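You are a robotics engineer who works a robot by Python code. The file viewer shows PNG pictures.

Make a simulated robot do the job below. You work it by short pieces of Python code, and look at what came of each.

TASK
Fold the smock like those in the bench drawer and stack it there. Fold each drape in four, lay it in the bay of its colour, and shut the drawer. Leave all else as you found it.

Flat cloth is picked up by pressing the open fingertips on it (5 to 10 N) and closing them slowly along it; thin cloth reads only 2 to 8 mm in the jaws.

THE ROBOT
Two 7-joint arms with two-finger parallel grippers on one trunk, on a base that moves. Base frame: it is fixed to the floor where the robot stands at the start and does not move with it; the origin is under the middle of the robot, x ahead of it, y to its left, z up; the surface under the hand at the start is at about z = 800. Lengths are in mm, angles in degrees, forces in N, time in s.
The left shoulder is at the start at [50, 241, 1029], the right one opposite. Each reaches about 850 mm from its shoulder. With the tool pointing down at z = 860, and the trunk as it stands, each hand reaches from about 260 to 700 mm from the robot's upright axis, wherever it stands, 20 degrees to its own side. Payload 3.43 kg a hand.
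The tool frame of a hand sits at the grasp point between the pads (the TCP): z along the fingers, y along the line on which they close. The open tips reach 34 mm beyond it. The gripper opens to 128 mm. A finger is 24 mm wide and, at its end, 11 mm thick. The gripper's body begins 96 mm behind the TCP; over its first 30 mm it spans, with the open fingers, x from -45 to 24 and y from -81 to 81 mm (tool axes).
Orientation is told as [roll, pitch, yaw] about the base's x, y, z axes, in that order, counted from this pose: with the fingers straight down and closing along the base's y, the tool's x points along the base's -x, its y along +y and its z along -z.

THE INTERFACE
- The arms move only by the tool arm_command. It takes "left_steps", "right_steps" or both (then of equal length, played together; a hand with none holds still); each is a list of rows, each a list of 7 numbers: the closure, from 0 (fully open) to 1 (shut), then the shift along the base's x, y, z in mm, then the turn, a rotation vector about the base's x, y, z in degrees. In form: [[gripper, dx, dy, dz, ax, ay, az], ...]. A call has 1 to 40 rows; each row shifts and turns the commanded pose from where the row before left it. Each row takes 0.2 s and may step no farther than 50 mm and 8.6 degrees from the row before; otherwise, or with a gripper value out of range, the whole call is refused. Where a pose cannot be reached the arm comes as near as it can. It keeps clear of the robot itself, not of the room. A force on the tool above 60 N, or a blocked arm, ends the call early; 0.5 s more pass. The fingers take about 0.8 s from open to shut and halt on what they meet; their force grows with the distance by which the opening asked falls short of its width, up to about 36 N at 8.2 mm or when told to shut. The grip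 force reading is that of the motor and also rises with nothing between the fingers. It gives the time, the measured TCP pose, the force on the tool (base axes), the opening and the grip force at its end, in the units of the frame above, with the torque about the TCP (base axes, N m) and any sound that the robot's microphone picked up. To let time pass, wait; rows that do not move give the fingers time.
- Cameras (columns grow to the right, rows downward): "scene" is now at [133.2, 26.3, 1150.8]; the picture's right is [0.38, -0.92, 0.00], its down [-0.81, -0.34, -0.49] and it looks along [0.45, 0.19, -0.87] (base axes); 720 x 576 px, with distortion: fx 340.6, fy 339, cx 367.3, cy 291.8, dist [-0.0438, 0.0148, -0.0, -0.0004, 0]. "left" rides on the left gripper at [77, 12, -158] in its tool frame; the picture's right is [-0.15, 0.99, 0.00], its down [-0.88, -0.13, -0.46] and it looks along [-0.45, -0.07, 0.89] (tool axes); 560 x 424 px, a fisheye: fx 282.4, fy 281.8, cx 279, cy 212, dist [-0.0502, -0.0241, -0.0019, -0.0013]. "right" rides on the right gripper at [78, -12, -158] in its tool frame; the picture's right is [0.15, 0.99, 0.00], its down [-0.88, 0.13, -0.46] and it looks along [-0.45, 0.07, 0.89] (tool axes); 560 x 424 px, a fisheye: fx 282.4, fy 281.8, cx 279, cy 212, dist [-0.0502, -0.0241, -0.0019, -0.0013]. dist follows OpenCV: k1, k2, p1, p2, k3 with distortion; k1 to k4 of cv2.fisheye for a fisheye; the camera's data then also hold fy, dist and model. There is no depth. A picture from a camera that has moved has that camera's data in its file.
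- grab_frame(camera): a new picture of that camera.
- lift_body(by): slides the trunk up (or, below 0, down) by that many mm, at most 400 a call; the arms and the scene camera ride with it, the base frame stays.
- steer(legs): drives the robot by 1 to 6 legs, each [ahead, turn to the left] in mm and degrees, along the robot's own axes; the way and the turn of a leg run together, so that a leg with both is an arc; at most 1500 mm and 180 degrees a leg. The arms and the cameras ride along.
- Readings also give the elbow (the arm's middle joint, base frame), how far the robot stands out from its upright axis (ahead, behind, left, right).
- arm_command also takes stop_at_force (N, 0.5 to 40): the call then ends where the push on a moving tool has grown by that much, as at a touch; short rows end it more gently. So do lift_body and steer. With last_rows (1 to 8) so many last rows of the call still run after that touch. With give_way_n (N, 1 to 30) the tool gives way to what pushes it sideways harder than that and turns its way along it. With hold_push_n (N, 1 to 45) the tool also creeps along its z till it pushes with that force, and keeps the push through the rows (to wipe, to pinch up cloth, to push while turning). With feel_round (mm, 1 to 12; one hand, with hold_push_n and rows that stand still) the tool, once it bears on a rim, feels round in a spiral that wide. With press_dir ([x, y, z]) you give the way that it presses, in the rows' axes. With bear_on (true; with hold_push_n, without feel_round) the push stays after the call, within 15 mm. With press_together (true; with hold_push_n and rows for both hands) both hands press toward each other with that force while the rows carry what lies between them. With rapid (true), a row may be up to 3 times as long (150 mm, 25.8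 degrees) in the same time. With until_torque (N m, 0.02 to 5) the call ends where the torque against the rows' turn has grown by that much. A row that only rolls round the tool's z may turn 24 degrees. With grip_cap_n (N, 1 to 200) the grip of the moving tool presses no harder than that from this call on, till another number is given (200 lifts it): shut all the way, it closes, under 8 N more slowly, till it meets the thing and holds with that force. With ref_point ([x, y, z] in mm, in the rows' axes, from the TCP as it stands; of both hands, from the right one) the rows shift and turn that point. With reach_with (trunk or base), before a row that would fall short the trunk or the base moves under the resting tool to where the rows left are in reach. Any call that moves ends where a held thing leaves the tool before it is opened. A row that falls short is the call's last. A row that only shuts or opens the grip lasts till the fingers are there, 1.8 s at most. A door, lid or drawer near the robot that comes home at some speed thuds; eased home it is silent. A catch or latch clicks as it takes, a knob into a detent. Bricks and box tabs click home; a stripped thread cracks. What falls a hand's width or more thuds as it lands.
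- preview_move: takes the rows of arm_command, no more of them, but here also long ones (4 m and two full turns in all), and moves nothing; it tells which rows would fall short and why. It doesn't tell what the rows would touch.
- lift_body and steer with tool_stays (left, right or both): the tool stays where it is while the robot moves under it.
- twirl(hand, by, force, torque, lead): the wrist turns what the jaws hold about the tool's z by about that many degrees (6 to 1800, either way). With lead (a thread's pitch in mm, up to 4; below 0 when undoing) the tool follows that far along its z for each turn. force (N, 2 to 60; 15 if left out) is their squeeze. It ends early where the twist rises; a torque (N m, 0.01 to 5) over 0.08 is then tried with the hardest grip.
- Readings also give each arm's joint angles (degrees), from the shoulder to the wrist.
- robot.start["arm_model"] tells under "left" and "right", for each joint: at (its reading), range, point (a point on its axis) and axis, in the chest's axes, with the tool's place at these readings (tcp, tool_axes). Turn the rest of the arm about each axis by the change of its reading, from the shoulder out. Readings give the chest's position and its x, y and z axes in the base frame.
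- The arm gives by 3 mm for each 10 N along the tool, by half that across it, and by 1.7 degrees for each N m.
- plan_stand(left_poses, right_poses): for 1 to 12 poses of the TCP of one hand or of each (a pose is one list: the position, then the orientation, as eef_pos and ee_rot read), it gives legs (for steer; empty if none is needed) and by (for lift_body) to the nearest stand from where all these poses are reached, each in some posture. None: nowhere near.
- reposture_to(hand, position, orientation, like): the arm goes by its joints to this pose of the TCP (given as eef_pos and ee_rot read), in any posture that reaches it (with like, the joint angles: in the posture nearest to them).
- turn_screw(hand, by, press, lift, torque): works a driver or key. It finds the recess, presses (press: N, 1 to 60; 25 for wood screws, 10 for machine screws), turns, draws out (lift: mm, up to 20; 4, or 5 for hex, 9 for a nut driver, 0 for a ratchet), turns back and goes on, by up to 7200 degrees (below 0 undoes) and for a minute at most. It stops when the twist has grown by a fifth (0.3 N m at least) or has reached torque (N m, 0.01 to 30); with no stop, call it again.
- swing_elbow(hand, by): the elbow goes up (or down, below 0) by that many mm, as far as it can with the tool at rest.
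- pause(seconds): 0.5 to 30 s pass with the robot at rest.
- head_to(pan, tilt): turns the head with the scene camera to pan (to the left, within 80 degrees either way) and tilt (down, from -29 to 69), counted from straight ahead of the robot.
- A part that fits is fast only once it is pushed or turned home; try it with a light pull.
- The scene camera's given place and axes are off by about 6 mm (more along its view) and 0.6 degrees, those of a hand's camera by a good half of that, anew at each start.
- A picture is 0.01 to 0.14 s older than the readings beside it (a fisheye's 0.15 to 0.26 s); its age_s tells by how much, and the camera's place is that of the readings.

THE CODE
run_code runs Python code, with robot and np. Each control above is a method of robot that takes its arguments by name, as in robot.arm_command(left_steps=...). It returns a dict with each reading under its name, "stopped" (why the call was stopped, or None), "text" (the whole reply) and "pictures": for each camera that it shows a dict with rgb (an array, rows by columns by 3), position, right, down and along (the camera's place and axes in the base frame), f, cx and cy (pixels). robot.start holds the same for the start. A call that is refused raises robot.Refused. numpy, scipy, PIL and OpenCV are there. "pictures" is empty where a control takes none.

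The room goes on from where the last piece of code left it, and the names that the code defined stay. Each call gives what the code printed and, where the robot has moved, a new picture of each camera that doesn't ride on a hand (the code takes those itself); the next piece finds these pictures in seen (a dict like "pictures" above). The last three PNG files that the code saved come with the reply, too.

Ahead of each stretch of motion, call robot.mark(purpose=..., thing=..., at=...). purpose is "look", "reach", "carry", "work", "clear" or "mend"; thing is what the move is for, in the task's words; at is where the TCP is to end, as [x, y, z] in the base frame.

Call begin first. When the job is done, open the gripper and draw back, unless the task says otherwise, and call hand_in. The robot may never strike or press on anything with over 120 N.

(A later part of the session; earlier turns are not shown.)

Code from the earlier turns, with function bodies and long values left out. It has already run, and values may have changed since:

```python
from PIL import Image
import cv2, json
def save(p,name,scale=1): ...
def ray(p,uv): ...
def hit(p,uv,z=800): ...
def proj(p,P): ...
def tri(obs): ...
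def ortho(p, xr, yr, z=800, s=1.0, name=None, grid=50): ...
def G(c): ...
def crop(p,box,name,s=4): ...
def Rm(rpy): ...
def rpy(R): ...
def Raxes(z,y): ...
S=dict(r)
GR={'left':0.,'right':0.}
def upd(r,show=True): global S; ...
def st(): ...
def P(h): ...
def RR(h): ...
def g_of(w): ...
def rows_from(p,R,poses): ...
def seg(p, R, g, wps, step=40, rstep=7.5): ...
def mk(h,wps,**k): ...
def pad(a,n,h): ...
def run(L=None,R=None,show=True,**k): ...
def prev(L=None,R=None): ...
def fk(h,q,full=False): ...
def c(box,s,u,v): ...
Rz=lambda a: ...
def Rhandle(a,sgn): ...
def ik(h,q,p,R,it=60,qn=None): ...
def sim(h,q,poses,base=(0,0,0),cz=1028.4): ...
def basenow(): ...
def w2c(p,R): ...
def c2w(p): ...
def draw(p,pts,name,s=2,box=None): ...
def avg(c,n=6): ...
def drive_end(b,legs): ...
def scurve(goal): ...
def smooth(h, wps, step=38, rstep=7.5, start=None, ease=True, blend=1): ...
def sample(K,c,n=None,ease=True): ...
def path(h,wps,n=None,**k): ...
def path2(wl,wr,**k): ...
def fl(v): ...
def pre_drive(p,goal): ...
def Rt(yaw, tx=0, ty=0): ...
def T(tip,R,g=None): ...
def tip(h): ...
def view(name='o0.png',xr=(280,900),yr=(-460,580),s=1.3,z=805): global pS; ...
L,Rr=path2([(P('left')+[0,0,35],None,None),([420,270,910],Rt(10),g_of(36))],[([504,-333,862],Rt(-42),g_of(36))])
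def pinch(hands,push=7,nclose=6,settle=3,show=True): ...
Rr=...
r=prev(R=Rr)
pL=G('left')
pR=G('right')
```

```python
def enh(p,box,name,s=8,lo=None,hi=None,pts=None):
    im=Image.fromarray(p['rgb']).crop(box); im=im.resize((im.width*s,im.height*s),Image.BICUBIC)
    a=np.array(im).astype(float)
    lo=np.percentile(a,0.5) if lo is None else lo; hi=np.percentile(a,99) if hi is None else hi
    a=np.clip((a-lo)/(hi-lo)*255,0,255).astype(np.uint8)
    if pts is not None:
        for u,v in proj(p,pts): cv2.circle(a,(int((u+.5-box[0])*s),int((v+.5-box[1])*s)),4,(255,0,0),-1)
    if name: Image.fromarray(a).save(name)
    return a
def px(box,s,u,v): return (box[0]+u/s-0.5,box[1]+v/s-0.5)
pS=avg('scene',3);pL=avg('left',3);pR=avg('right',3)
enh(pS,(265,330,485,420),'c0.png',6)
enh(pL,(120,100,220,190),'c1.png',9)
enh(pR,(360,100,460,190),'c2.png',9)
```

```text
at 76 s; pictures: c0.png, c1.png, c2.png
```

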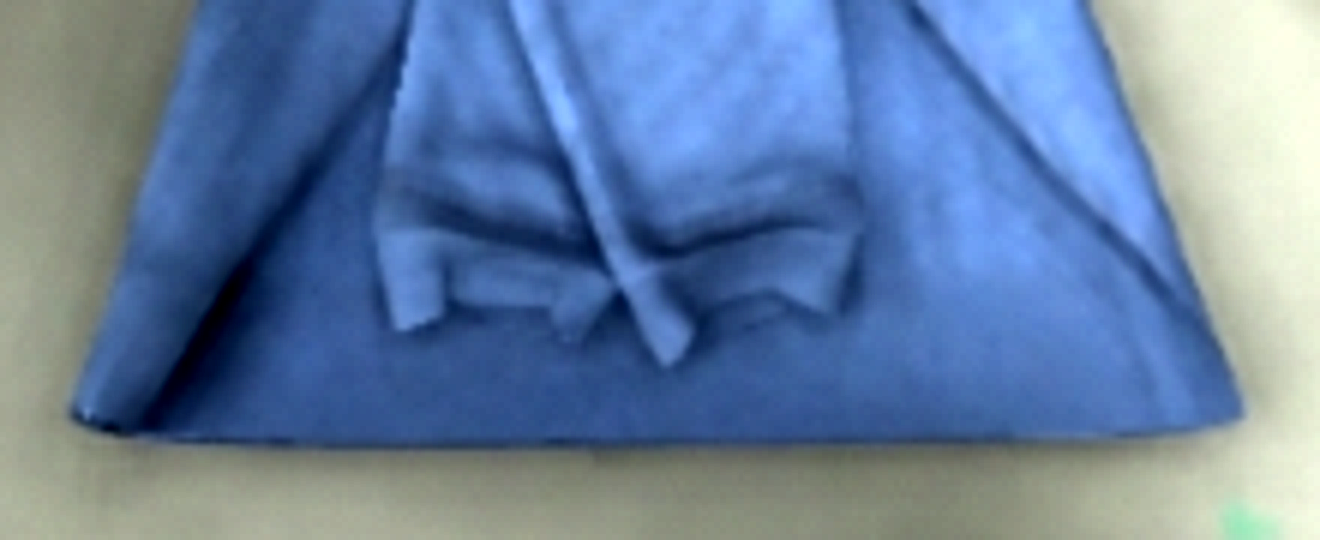

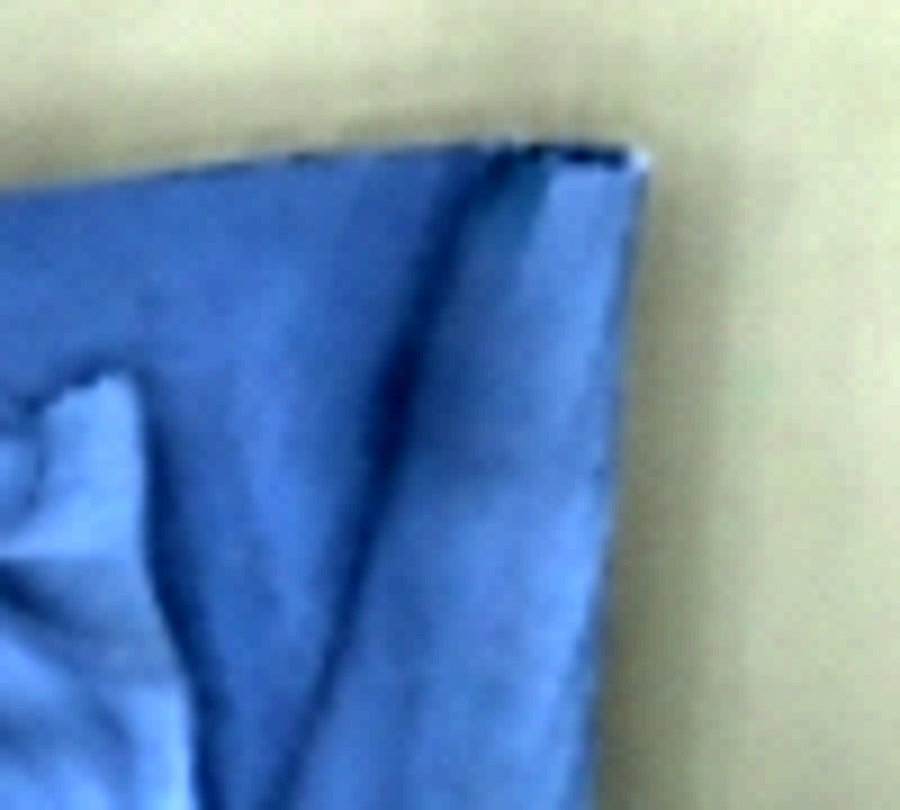

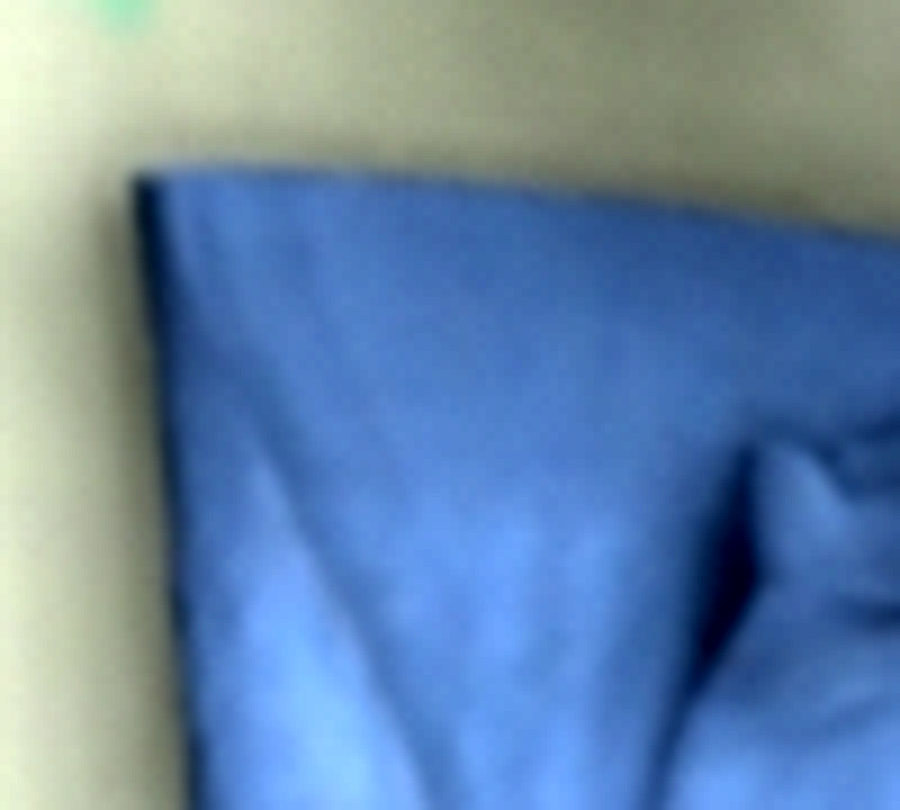

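```python
print(tri([(pS,px((265,330),6,1243,412)),(pR,px((360,100),9,143,176))]), tri([(pS,px((265,330),6,72,412)),(pL,px((120,100),9,645,165))]), tri([(pS,px((265,330),6,148,430)),(pL,px((120,100),9,495,150))]))
def pinch_sweep(h,shift,push=6,nclose=5,settle=4,show=True):
    g=GR[h];s=np.array(shift,float)/nclose
    rows=[[g,0,0,0,0,0,0]]*settle+[[g+(1-g)*(i+1)/nclose,*s,0,0,0] for i in range(nclose)]+[[1,0,0,0,0,0,0]]
    return run(**{('L' if h=='left' else 'R'):rows},hold_push_n=push,show=show)
robot.mark(purpose="reach", thing="smock's right hem corner", at=[389,-72,837])
run(R=path('right',[([389,-74,875],Rt(0),g_of(32)),([389,-73,840],None,None)],step=30))
pR=G('right');save(pR,'r1.png',1.5)
pinch_sweep('right',[0,11,0])
pR=G('right');save(pR,'r2.png',1.5)
```

```text
(array([374.6, -77.2, 813.9]), [0.1, 0.1]) (array([380.8, 183.8, 799. ]), [1.4, 1.4]) (array([377.4, 165.9, 798.9]), [2.0, 2.0])
t 77.5 stopped None base [88.0, 60.3, 0.3] chest [89.6, 61.5, 1127.2]
  left [423.6, 271.2, 912.6] [0.0, -0.4, 10.1] F [-0.1, 0.5, -0.5] w 36.1 g 0.1 q [77.4, 56.4, -71.3, 132.0, 90.0, -100.8, 84.4] elb [322.8, 546.1, 1093.7]
  right [388.5, -73.8, 839.2] [-0.4, 0.0, -0.4] F [0.3, 0.6, 0.1] w 32.2 g 0.0 q [80.6, 41.8, -92.5, 133.8, -100.9, 88.9, -87.3] elb [380.8, -369.9, 1086.9]
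  > right joints allow a turn about the tool's z of: [260.0, -80.0]
t 79.7 stopped None base [88.0, 60.2, 0.3] chest [89.3, 61.3, 1127.2]
  left [423.4, 271.1, 912.7] [0.0, -0.4, 10.1] F [0.0, 0.0, 0.6] w 36.1 g 0.0 q [77.4, 56.4, -71.3, 132.0, 90.0, -100.8, 84.4] elb [322.8, 546.1, 1093.7]
  right [388.7, -64.5, 835.9] [-0.1, 0.2, -0.3] F [-0.3, -2.9, 5.9] w 2.2 g 33.1 q [80.1, 39.9, -92.6, 132.9, -101.5, 88.8, -86.3] elb [385.3, -364.4, 1082.2]
  > right joints allow a turn about the tool's z of: [260.0, -80.0]
at 80 s; pictures: scene, r1.png, r2.png
```

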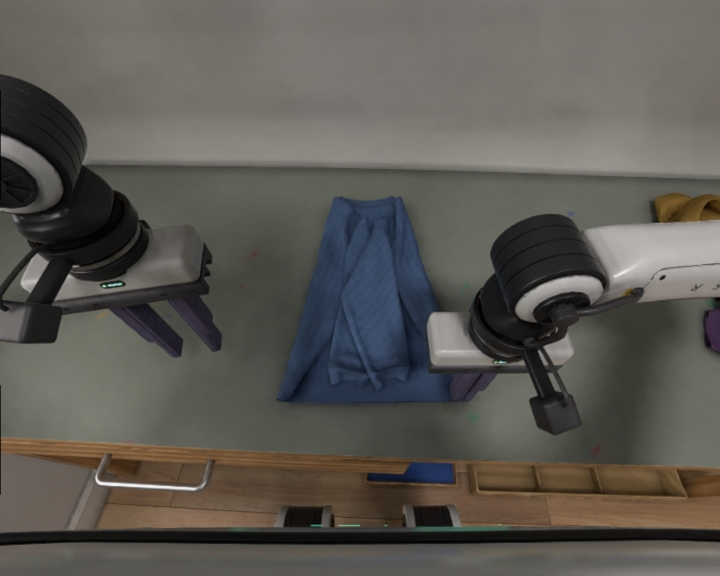

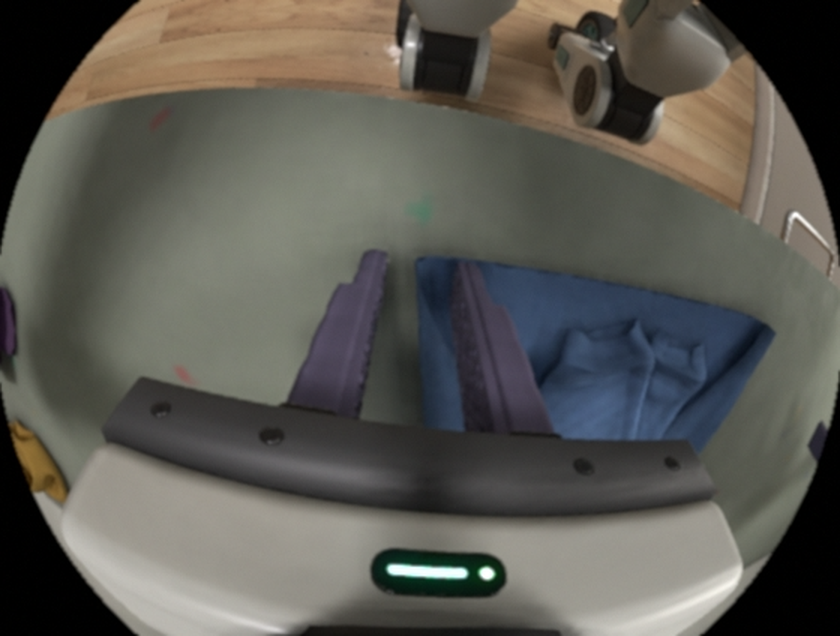

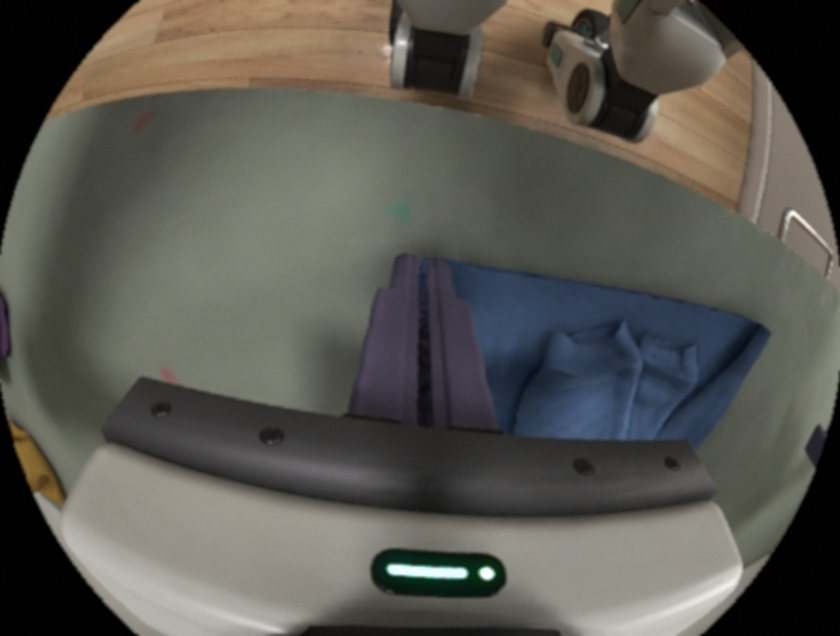

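```python
robot.mark(purpose="work", thing="smock's right hem corner", at=[389,4,847])
Rr=path('right',[T([389,-57,820],Rt(0,0,-3),1),T([389,-40,831],Rt(0,0,-9),1),T([389,-20,827],Rt(0,0,-15),1),T([389,-6,815],Rt(0,0,-20),1)],step=15,rstep=4)
r=prev(R=Rr)
if 'every row' in r['text']:
    run(R=Rr)
    pR=G('right');save(pR,'r1.png',1.5)
    robot.mark(purpose="clear", thing="smock's right hem corner", at=[430,-170,900])
    run(R=[[g_of(16),0,3,1,0,0,0],[g_of(18),0,8,1,0,0,0],[g_of(18),0,10,2,0,0,0]],show=False)
    run(R=path('right',[(P('right')+[0,5,40],None,None),([440,-170,905],Rt(0),g_of(36))]))
view(xr=(320,850),yr=(-250,350),s=2)
```

```text
8 rows: every row is in reach
t 81.6 stopped None base [88.0, 60.3, 0.3] chest [89.7, 61.0, 1128.6]
  left [423.5, 271.3, 912.3] [0.0, -0.3, 10.1] F [0.4, -0.3, 0.1] w 36.1 g 0.1 q [77.1, 56.4, -71.1, 132.0, 89.8, -100.9, 84.4] elb [326.5, 550.9, 1092.7]
  right [387.3, 6.5, 845.8] [-20.2, 0.1, 0.0] F [-0.4, -1.1, -0.2] w 2.2 g 33.7 q [90.4, 7.2, -101.9, 112.8, -88.7, 98.4, -74.2] elb [449.4, -201.7, 1127.4]
  > right joints allow a turn about the tool's z of: [250.0, -90.0]
t 84.8 stopped None base [88.0, 60.3, 0.3] chest [89.7, 60.8, 1128.3]
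  left [423.6, 271.3, 912.5] [0.0, -0.3, 10.1] F [0.8, 0.3, 0.3] w 36.1 g 0.1 q [77.1, 56.4, -71.1, 132.0, 89.9, -100.8, 84.4] elb [325.6, 547.5, 1093.5]
  right [438.5, -168.7, 905.0] [0.4, -0.3, -0.4] F [0.3, 0.9, 0.3] w 35.0 g 0.1 q [98.2, 60.8, -96.4, 129.3, -86.6, 87.6, -111.4] elb [309.4, -439.3, 1151.8]
  > right joints allow a turn about the tool's z of: [280.0, -60.0]
at 85 s; pictures: scene, r1.png, o0.png
```

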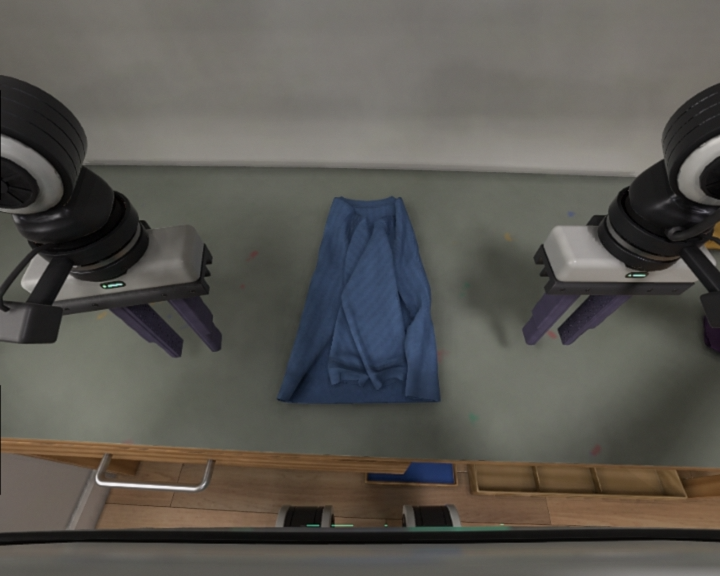

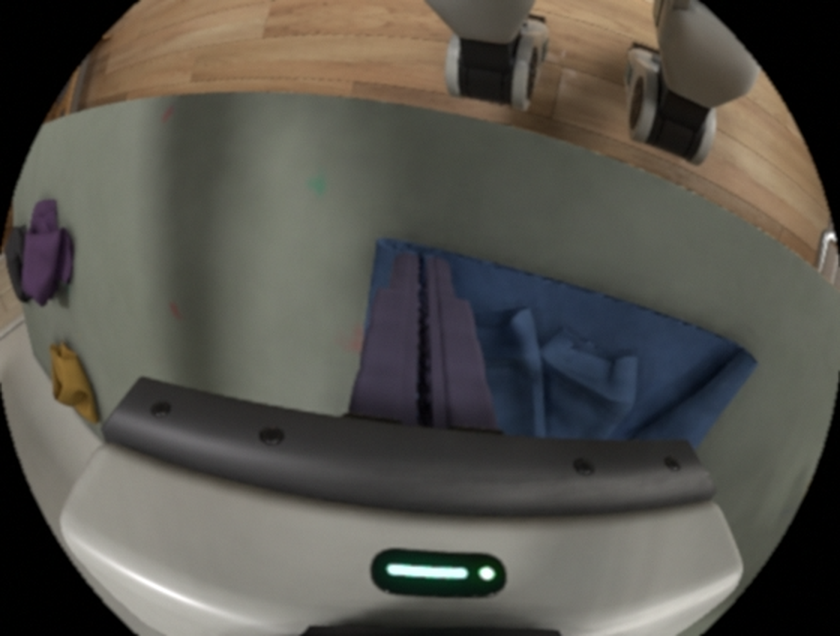

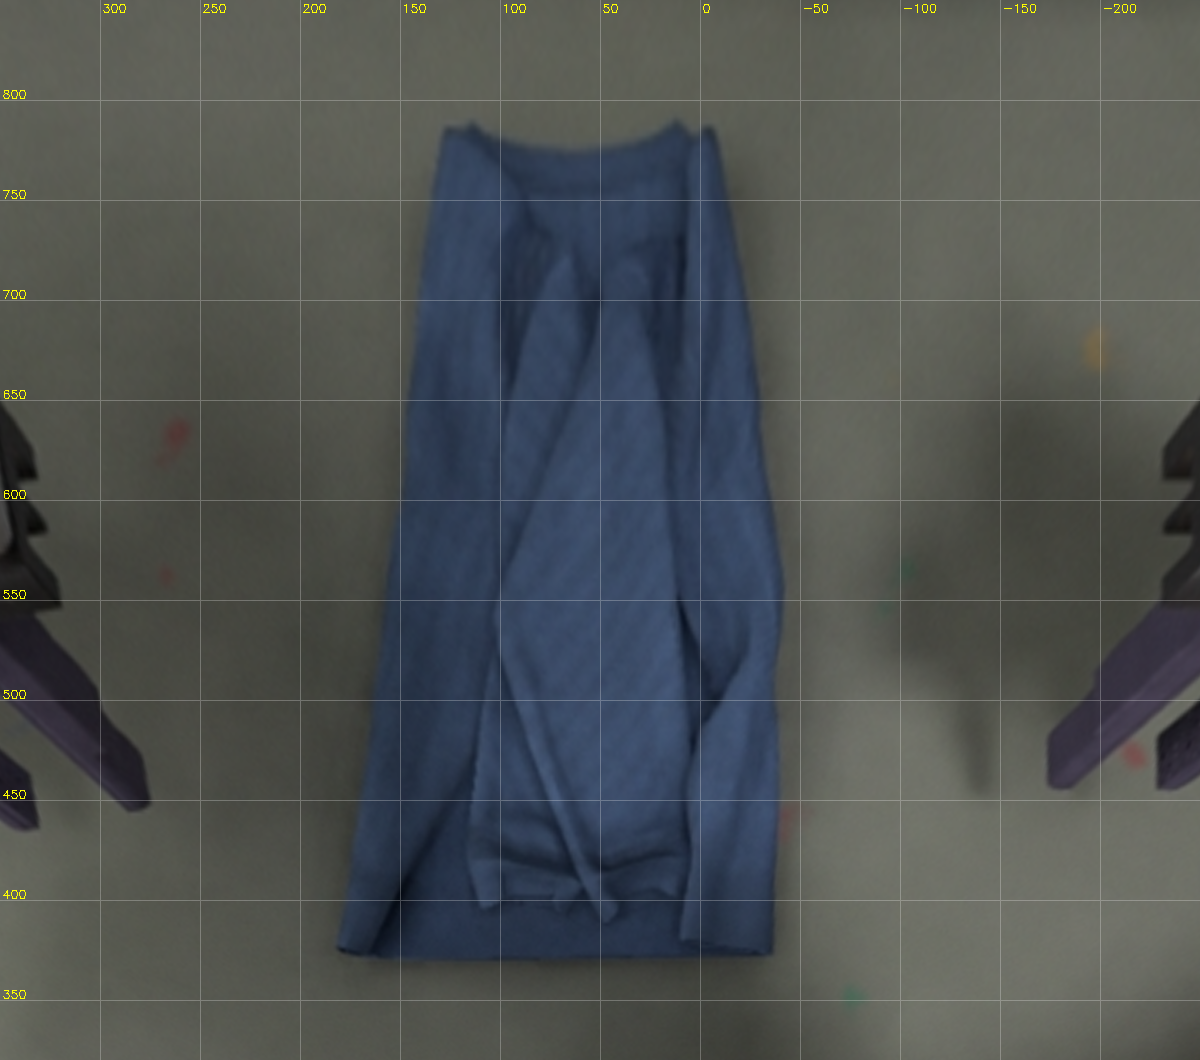

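```python
robot.mark(purpose="reach", thing="smock's left hem corner", at=[390,173,837])
run(path('left',[([390,176,875],Rt(0),g_of(32)),([390,175,840],None,None)],step=30),show=False)
pL=G('left');save(pL,'l1.png',1.5)
pinch_sweep('left',[0,-10,0])
pL=G('left');save(pL,'l2.png',1.5)
```

```text
t 88.9 stopped None base [88.0, 60.3, 0.3] chest [89.5, 60.9, 1128.4]
  left [391.2, 167.6, 837.4] [0.3, -0.2, -0.4] F [1.7, 2.0, 5.4] w 4.3 g 35.5 q [69.7, 35.3, -82.1, 130.9, 74.7, -98.0, 93.1] elb [387.4, 463.8, 1035.4]
  right [438.5, -168.2, 905.2] [0.3, -0.4, -0.3] F [0.9, -0.2, 0.0] w 35.0 g 0.1 q [98.2, 60.5, -96.4, 129.3, -86.6, 87.7, -111.2] elb [304.4, -443.3, 1151.3]
  > left joints allow a turn about the tool's z of: [270.0, -80.0]
at 89 s; pictures: scene, l1.png, l2.png
```

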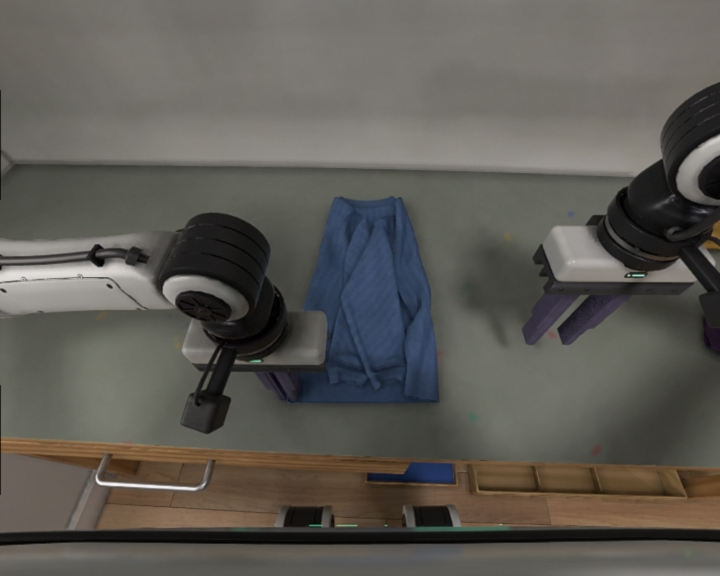

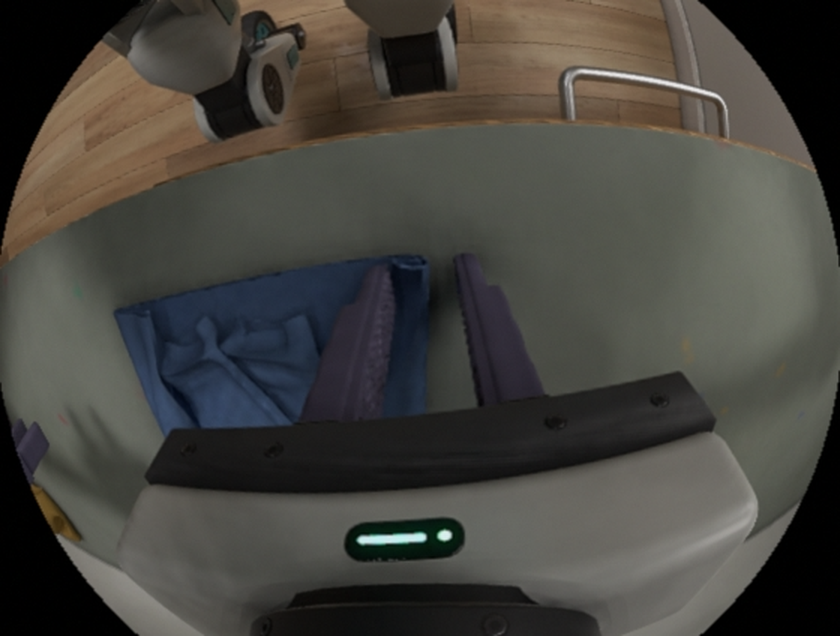

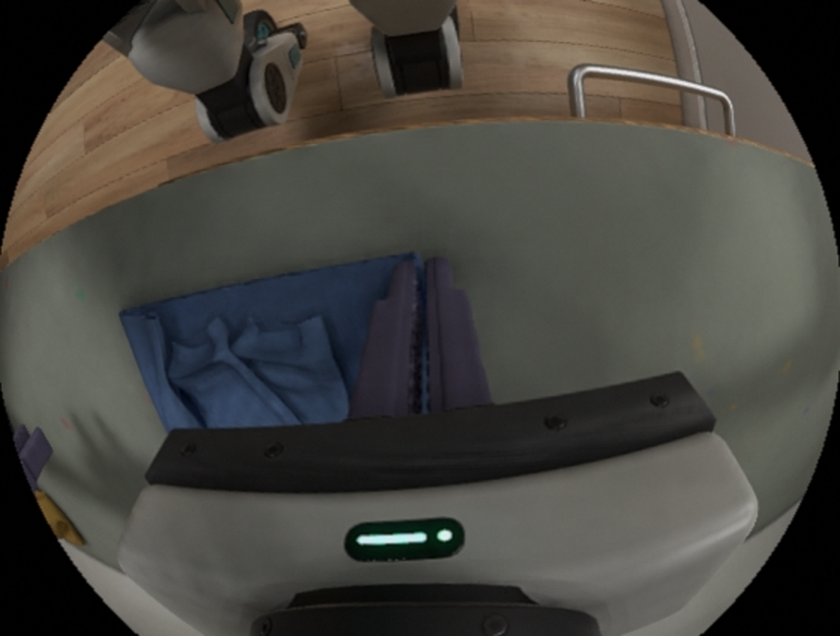

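```python
robot.mark(purpose="work", thing="smock's left hem corner", at=[390,119,847])
L=path('left',[T([390,163,817],Rt(0,0,4),1),T([390,148,823],Rt(0,0,11),1),T([390,130,816],Rt(0,0,20),1)],step=15,rstep=4)
r=prev(L)
if 'every row' in r['text']:
    run(L)
    robot.mark(purpose="clear", thing="smock's left hem corner", at=[460,280,900])
    run([[g_of(18),0,-3,1,0,0,0],[g_of(20),0,-9,1,0,0,0],[g_of(20),0,-12,2,0,0,0]],show=False)
    run(path('left',[(P('left')+[0,-5,40],None,None),([460,280,905],Rt(0),g_of(36))]))
view(xr=(320,850),yr=(-250,350),s=2)
```

```text
8 rows: every row is in reach
t 90.9 stopped None base [88.0, 60.3, 0.3] chest [88.8, 61.9, 1125.1]
  left [388.1, 118.2, 845.7] [19.7, 0.4, 0.4] F [-0.2, -1.1, 0.6] w 4.2 g 35.2 q [86.2, 9.1, -97.8, 113.3, 88.7, -102.7, 105.3] elb [446.0, 330.7, 1098.3]
  right [438.6, -168.2, 905.4] [0.3, -0.4, -0.3] F [0.3, -0.2, 0.4] w 35.0 g 0.0 q [98.5, 60.5, -96.2, 129.3, -86.3, 87.9, -111.2] elb [307.1, -441.6, 1149.9]
  > left joints allow a turn about the tool's z of: [270.0, -60.0]
t 94.6 stopped None base [88.0, 60.3, 0.3] chest [90.0, 60.0, 1128.9]
  left [458.4, 279.4, 904.1] [0.2, -0.1, 0.1] F [-0.8, -0.1, -0.5] w 38.8 g 0.2 q [96.4, 56.7, -95.0, 124.5, 93.0, -88.3, 67.9] elb [324.0, 548.0, 1150.6]
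  right [438.3, -168.7, 903.9] [0.4, -0.4, -0.3] F [-0.2, -0.3, 0.5] w 35.0 g 0.2 q [98.1, 60.5, -96.5, 129.3, -86.7, 87.6, -111.2] elb [307.6, -439.1, 1149.6]
  > left joints allow a turn about the tool's z of: [240.0, -100.0]
at 95 s; pictures: scene, o0.png
```

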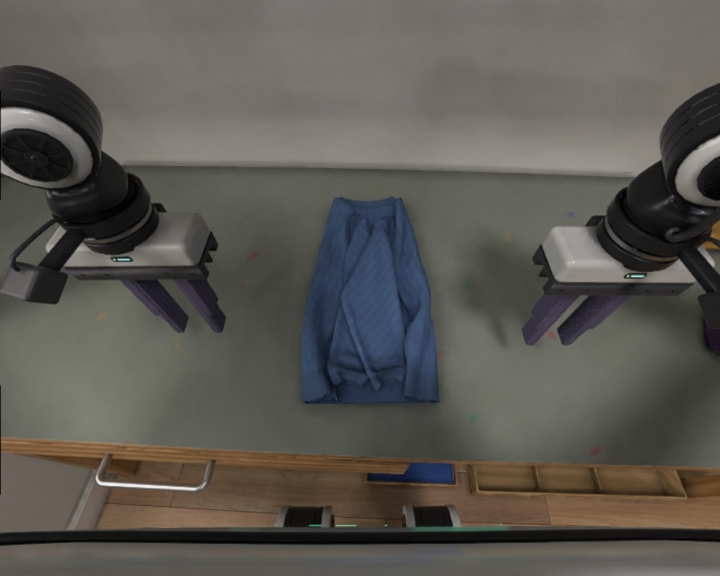

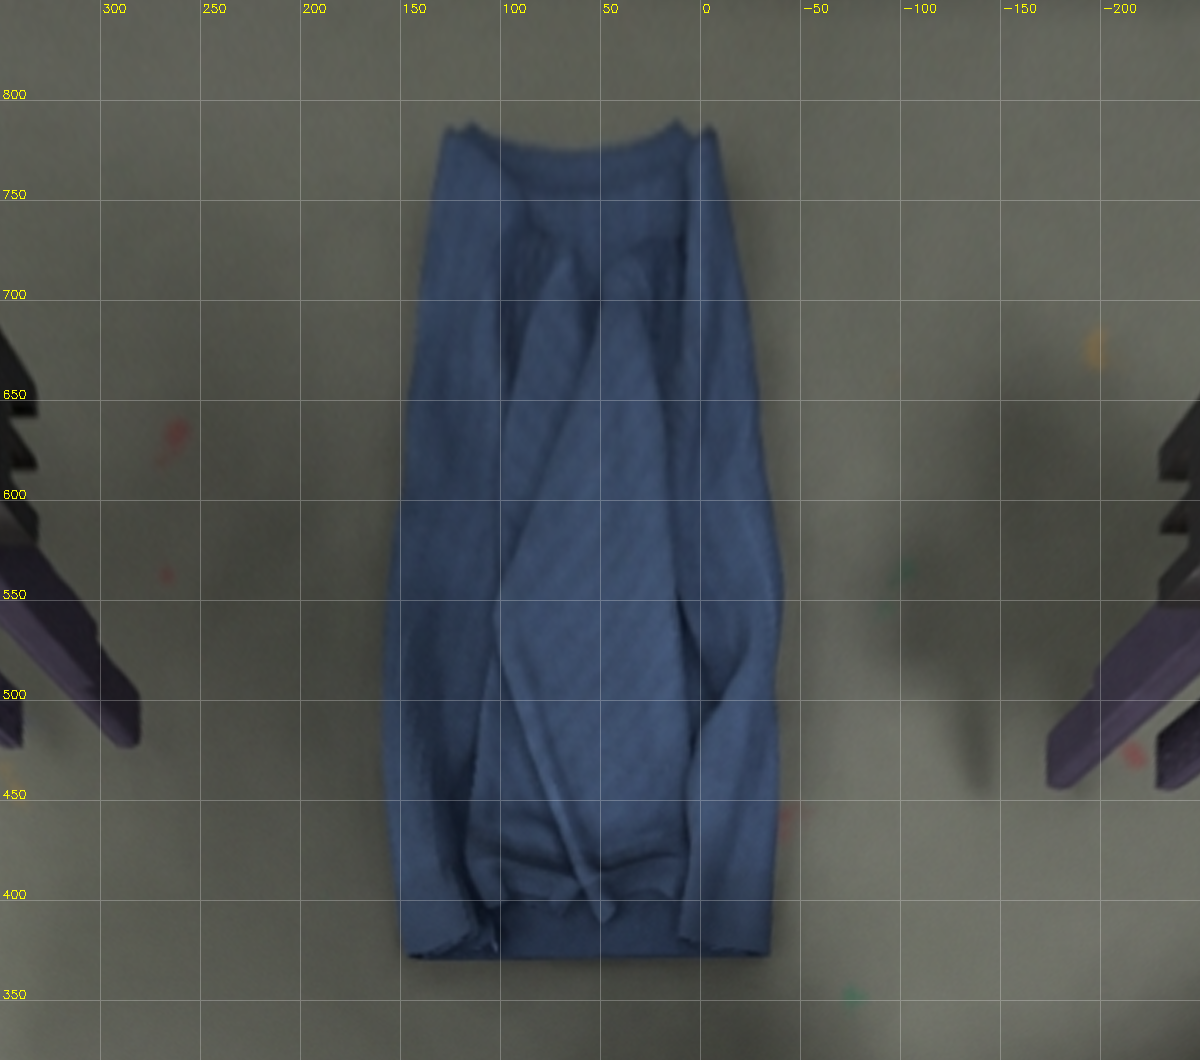

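```python
pL=G('left');pR=G('right')
# silhouette of the waist as seen earlier by the left camera (yaw 80 at 410,82,853)
Rw=Rm([-0.1,0.1,79.8]);pw=dict(pL);pw['position']=np.array([410.6,82.3,853.4])+Rw@[77,12,-158]
Rc=RR('left').T@np.array([pL['right'],pL['down'],pL['along']]).T
pw['right'],pw['down'],pw['along']=(Rw@Rc).T
for uv in [(757,180),(765,280),(735,80),(787,380),(692,100),(600,210)]:
    print(uv,[hit(pw,[(uv[0]/1.5,uv[1]/1.5)],z)[0].round() for z in (830,770,645)])
def tryfold(bx,V,cz=1128,xf=779,xn=392):
    out=[]
    for h,s,y in (('left',1,118),('right',-1,3)):
        Rv=Rt(-90,0,-s*V)
        ps=seg(P(h)+[bx-90,0,0],RR(h),0,[T([xf,y,850],Rv),T([xf,y,805],Rv),T([680,y,900],Rv),T([500,y,900],Rv),T([xn,y,825],Rv)],step=40)
        o=sim(h,S[h+'_joint angles'],ps,(bx,60,0),cz)
        out.append((max(int(e) for e,q in o[:-8]),int(o[-1][0]),o[-1][1].round()))
    return out
for bx in (120,135,145):
    for V in (15,22): print(bx,V,tryfold(bx,V))
```

```text
(757, 180) [array([200.,  73., 830.]), array([139.,  94., 770.]), array([ 12., 138., 645.])]
(765, 280) [array([195., 141., 830.]), array([132., 184., 770.]), array([  2., 275., 645.])]
(735, 80) [array([202.,  11., 830.]), array([141.,  12., 770.]), array([ 15.,  13., 645.])]
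(787, 380) [array([139., 250., 830.]), array([ 57., 330., 770.]), array([-112.,  496.,  645.])]
(692, 100) [array([246.,  23., 830.]), array([200.,  28., 770.]), array([105.,  37., 645.])]
(600, 210) [array([317.,  69., 830.]), array([295.,  89., 770.]), array([248., 131., 645.])]
120 15 [(79, 0, array([  47.,   33.,  -59.,  139.,   68., -103.,    0.])), (25, 0, array([  86.,   40.,  -96.,  138., -101.,   72.,    9.]))]
120 22 [(29, 0, array([ 65.,  48., -78., 141.,  74., -76.,   0.])), (12, 0, array([  81.,   48.,  -94.,  141., -104.,   66.,    3.]))]
135 15 [(0, 0, array([ 81.,  40., -92., 141.,  76., -76.,  12.])), (0, 0, array([  89.,   39., -100.,  141., -102.,   70.,   13.]))]
135 22 [(0, 1, array([ 73.,  48., -87., 143.,  74., -71.,   4.])), (0, 1, array([  83.,   48.,  -97.,  143., -105.,   64.,    7.]))]
145 15 [(0, 1, array([ 81.,  40., -93., 143.,  76., -76.,  14.])), (0, 1, array([  89.,   39., -100.,  143., -103.,   70.,   15.]))]
145 22 [(0, 4, array([ 73.,  48., -87., 144.,  74., -72.,   6.])), (0, 4, array([  82.,   47.,  -97.,  144., -105.,   65.,    8.]))]
at 95 s; pictures: none, as the robot has not moved
```

```python
robot.mark(purpose="reach", thing="smock's shoulders", at=[779,127,880])
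upd(robot.steer(legs=[[48,0]]))
view(xr=(320,850),yr=(-250,350),s=2)
pS=avg('scene',3);enh(pS,(320,185,420,245),'c0.png',12)
RL=Rt(-90,0,-16);RRt=Rt(-90,0,16)
def foldpts(y,Rv,xf=779,xn=392): return [T([xf-20,y,865],Rv,g_of(36)),T([xf,y,810],Rv),T([700,y,900],Rv),T([500,y,900],Rv),T([xn,y,825],Rv)]
L,Rr=path2(foldpts(118,RL),foldpts(3,RRt),step=45,rstep=8.3)
prev(L,Rr)
```

```text
t 95.8 stopped None base [136.5, 60.3, 0.2] chest [136.8, 60.9, 1128.1]
  left [505.9, 280.6, 903.8] [0.1, 0.0, 0.1] F [-0.2, 0.9, -0.4] w 35.7 g 0.1 q [96.4, 56.7, -95.0, 124.5, 93.0, -88.3, 67.8] elb [371.3, 551.0, 1152.0]
  right [484.7, -167.3, 904.4] [0.3, -0.2, -0.3] F [0.2, -0.1, 0.3] w 35.0 g 0.0 q [98.1, 60.5, -96.5, 129.3, -86.7, 87.6, -111.2] elb [356.5, -440.0, 1151.1]
25 rows: every row is in reach
at 96 s; pictures: scene, o0.png, c0.png
```

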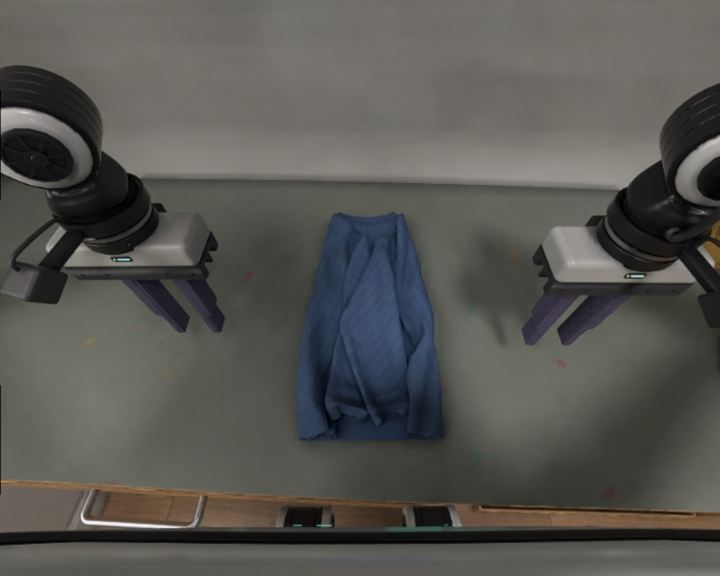

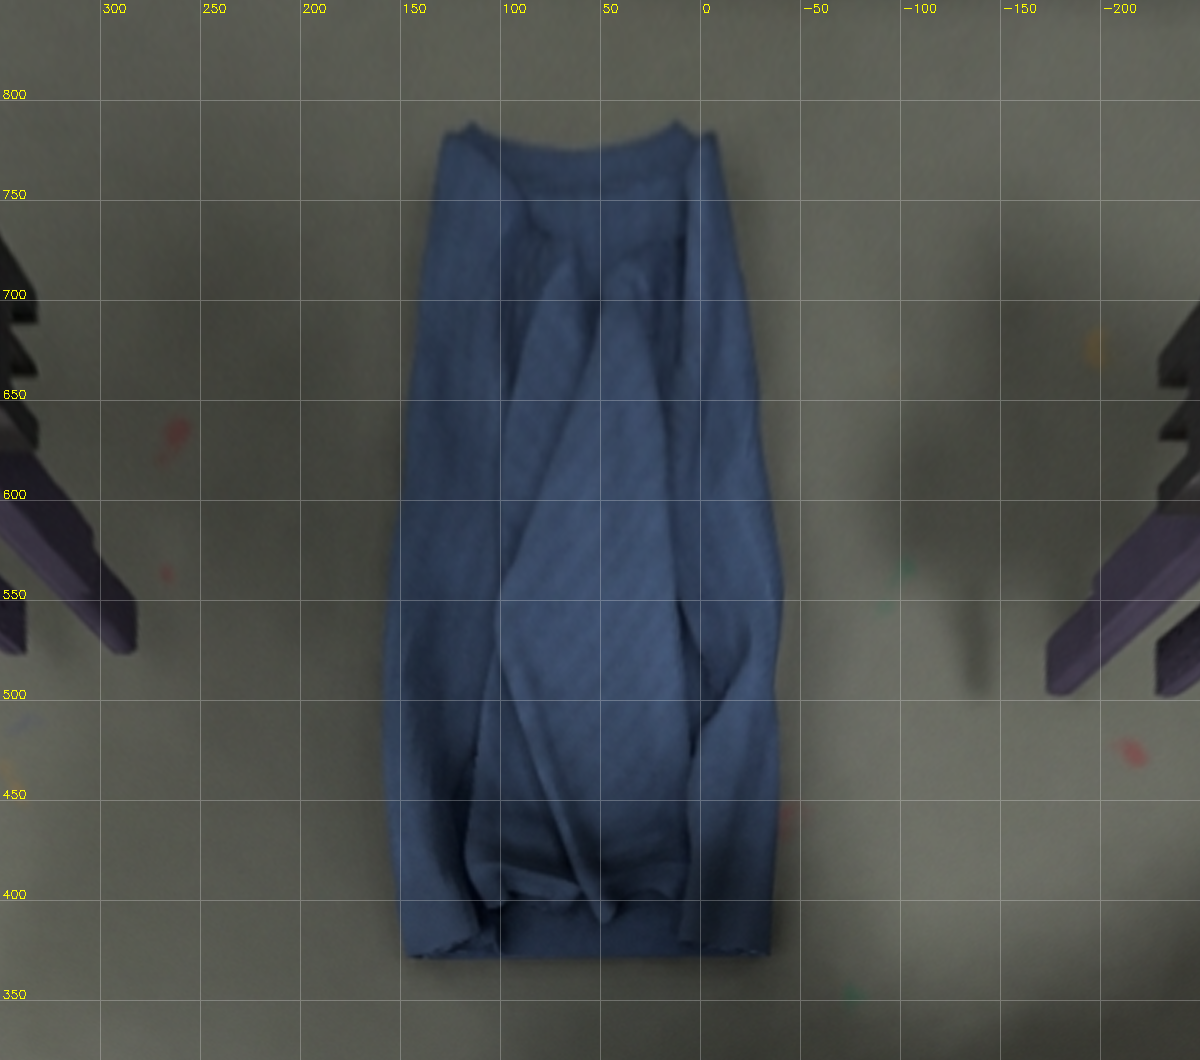

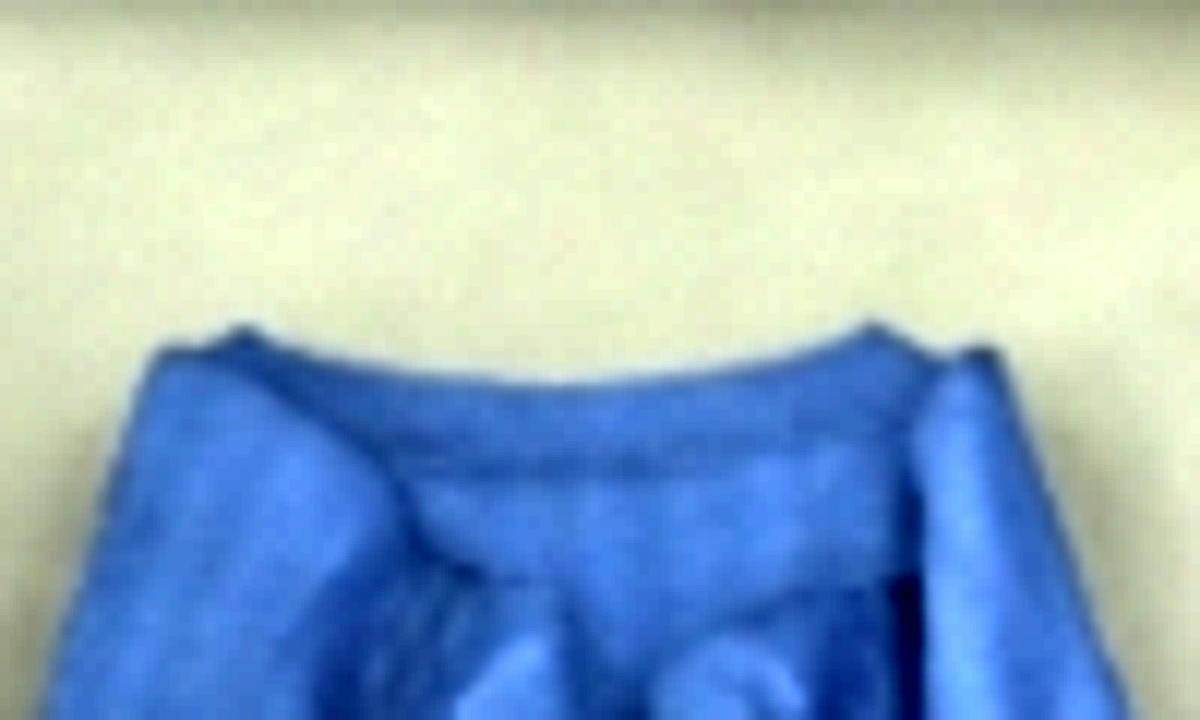

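```python
L,Rr=path2([T([740,135,875],Rt(-70,0,-14),g_of(40)),T([773,113,835],RL)],[T([740,-15,875],Rt(-70,0,14),g_of(40)),T([773,6,835],RRt)])
r=prev(L,Rr)
if 'every row' in r['text']: run(L,Rr)
def foot(h,z=803):
    t=tip(h);R=RR(h);w=S[h+'_width']/2
    return [np.r_[(t+R[:,0]*a+R[:,1]*b)[:2],z] for a in (-12,12) for b in (-w-11,-w,w,w+11)]
pL=G('left');pR=G('right')
draw(pL,foot('left'),'left.png',3,(130,60,430,300));draw(pR,foot('right'),'right.png',3,(130,60,430,300))
```

```text
15 rows: every row is in reach
t 99.8 stopped None base [136.8, 60.3, 0.2] chest [136.8, 60.9, 1128.5]
  left [772.4, 120.5, 866.8] [-0.2, -15.9, -89.6] F [-0.1, 0.1, 0.3] w 39.8 g 0.1 q [85.0, 3.6, -84.1, 30.2, 97.1, -81.7, -64.5] elb [495.7, 300.6, 1104.0]
  right [773.1, -5.3, 868.5] [-0.2, 16.1, -90.1] F [-1.0, 0.2, 0.1] w 40.2 g 0.0 q [87.2, 4.8, -91.9, 31.5, -75.1, 79.5, -64.9] elb [499.3, -186.3, 1111.3]
  > left joints allow a turn about the tool's z of: [100.0, -230.0]
  > right joints allow a turn about the tool's z of: [240.0, -100.0]
at 100 s; pictures: scene, left.png, right.png
```

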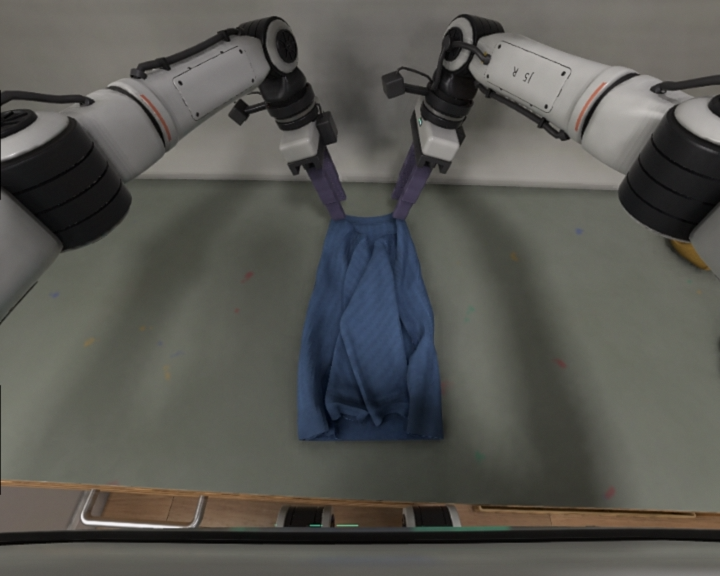

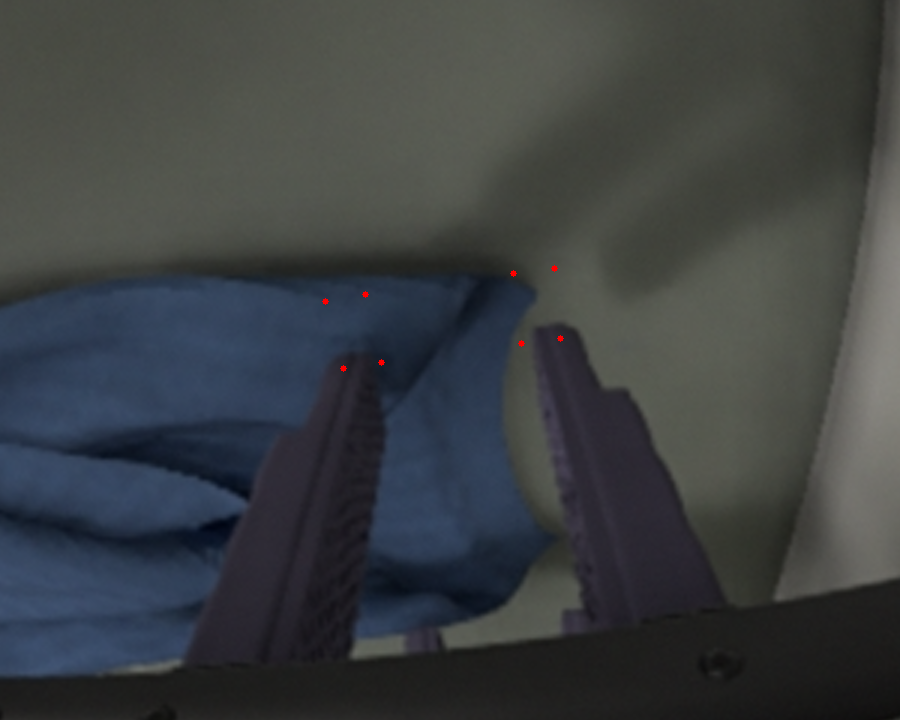

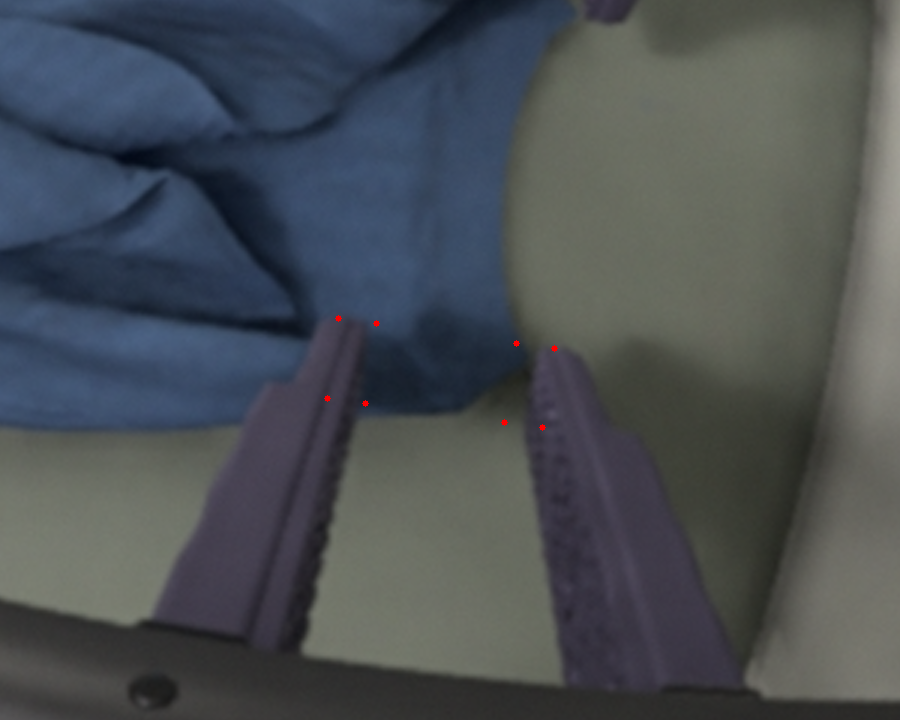

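```python
robot.mark(purpose="reach", thing="smock's shoulders", at=[778,122,842])
L,Rr=path2([T([778,113,812],RL,g_of(43))],[T([777.5,5,812],RRt,g_of(43))],step=15)
run(L,Rr,show=False)
def prow(h,shift,nclose=6,settle=5):
    g=GR[h];s=np.array(shift,float)/nclose
    return [[g,0,0,0,0,0,0]]*settle+[[g+(1-g)*(i+1)/nclose,*s,0,0,0] for i in range(nclose)]+[[1,0,0,0,0,0,0]]
run(prow('left',[-13,0,0]),prow('right',[-13,0,0]),hold_push_n=8)
print(tip('left'),tip('right'))
pL=G('left');pR=G('right')
enh(pL,(130,60,430,300),'left.png',3);enh(pR,(130,60,430,300),'right.png',3)
```

```text
t 104.2 stopped None base [136.8, 60.3, 0.2] chest [136.2, 59.9, 1128.9]
  left [764.8, 121.2, 839.0] [0.5, -16.1, -90.2] F [2.6, 0.2, 7.9] w 2.0 g 28.2 q [81.8, 6.4, -83.8, 36.1, 95.1, -78.5, -62.5] elb [493.8, 318.4, 1085.5]
  right [765.7, -0.1, 838.9] [0.6, 15.7, -90.1] F [2.6, -0.3, 7.6] w 2.4 g 25.0 q [84.6, 6.2, -92.8, 35.6, -76.5, 75.6, -62.7] elb [495.1, -194.0, 1099.5]
  > left joints allow a turn about the tool's z of: [110.0, -230.0]
  > right joints allow a turn about the tool's z of: [240.0, -110.0]
[765.06378935 111.77068256 806.3347526 ] [766.07209698   9.09927528 806.17027531]
at 104 s; pictures: scene, left.png, right.png
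```

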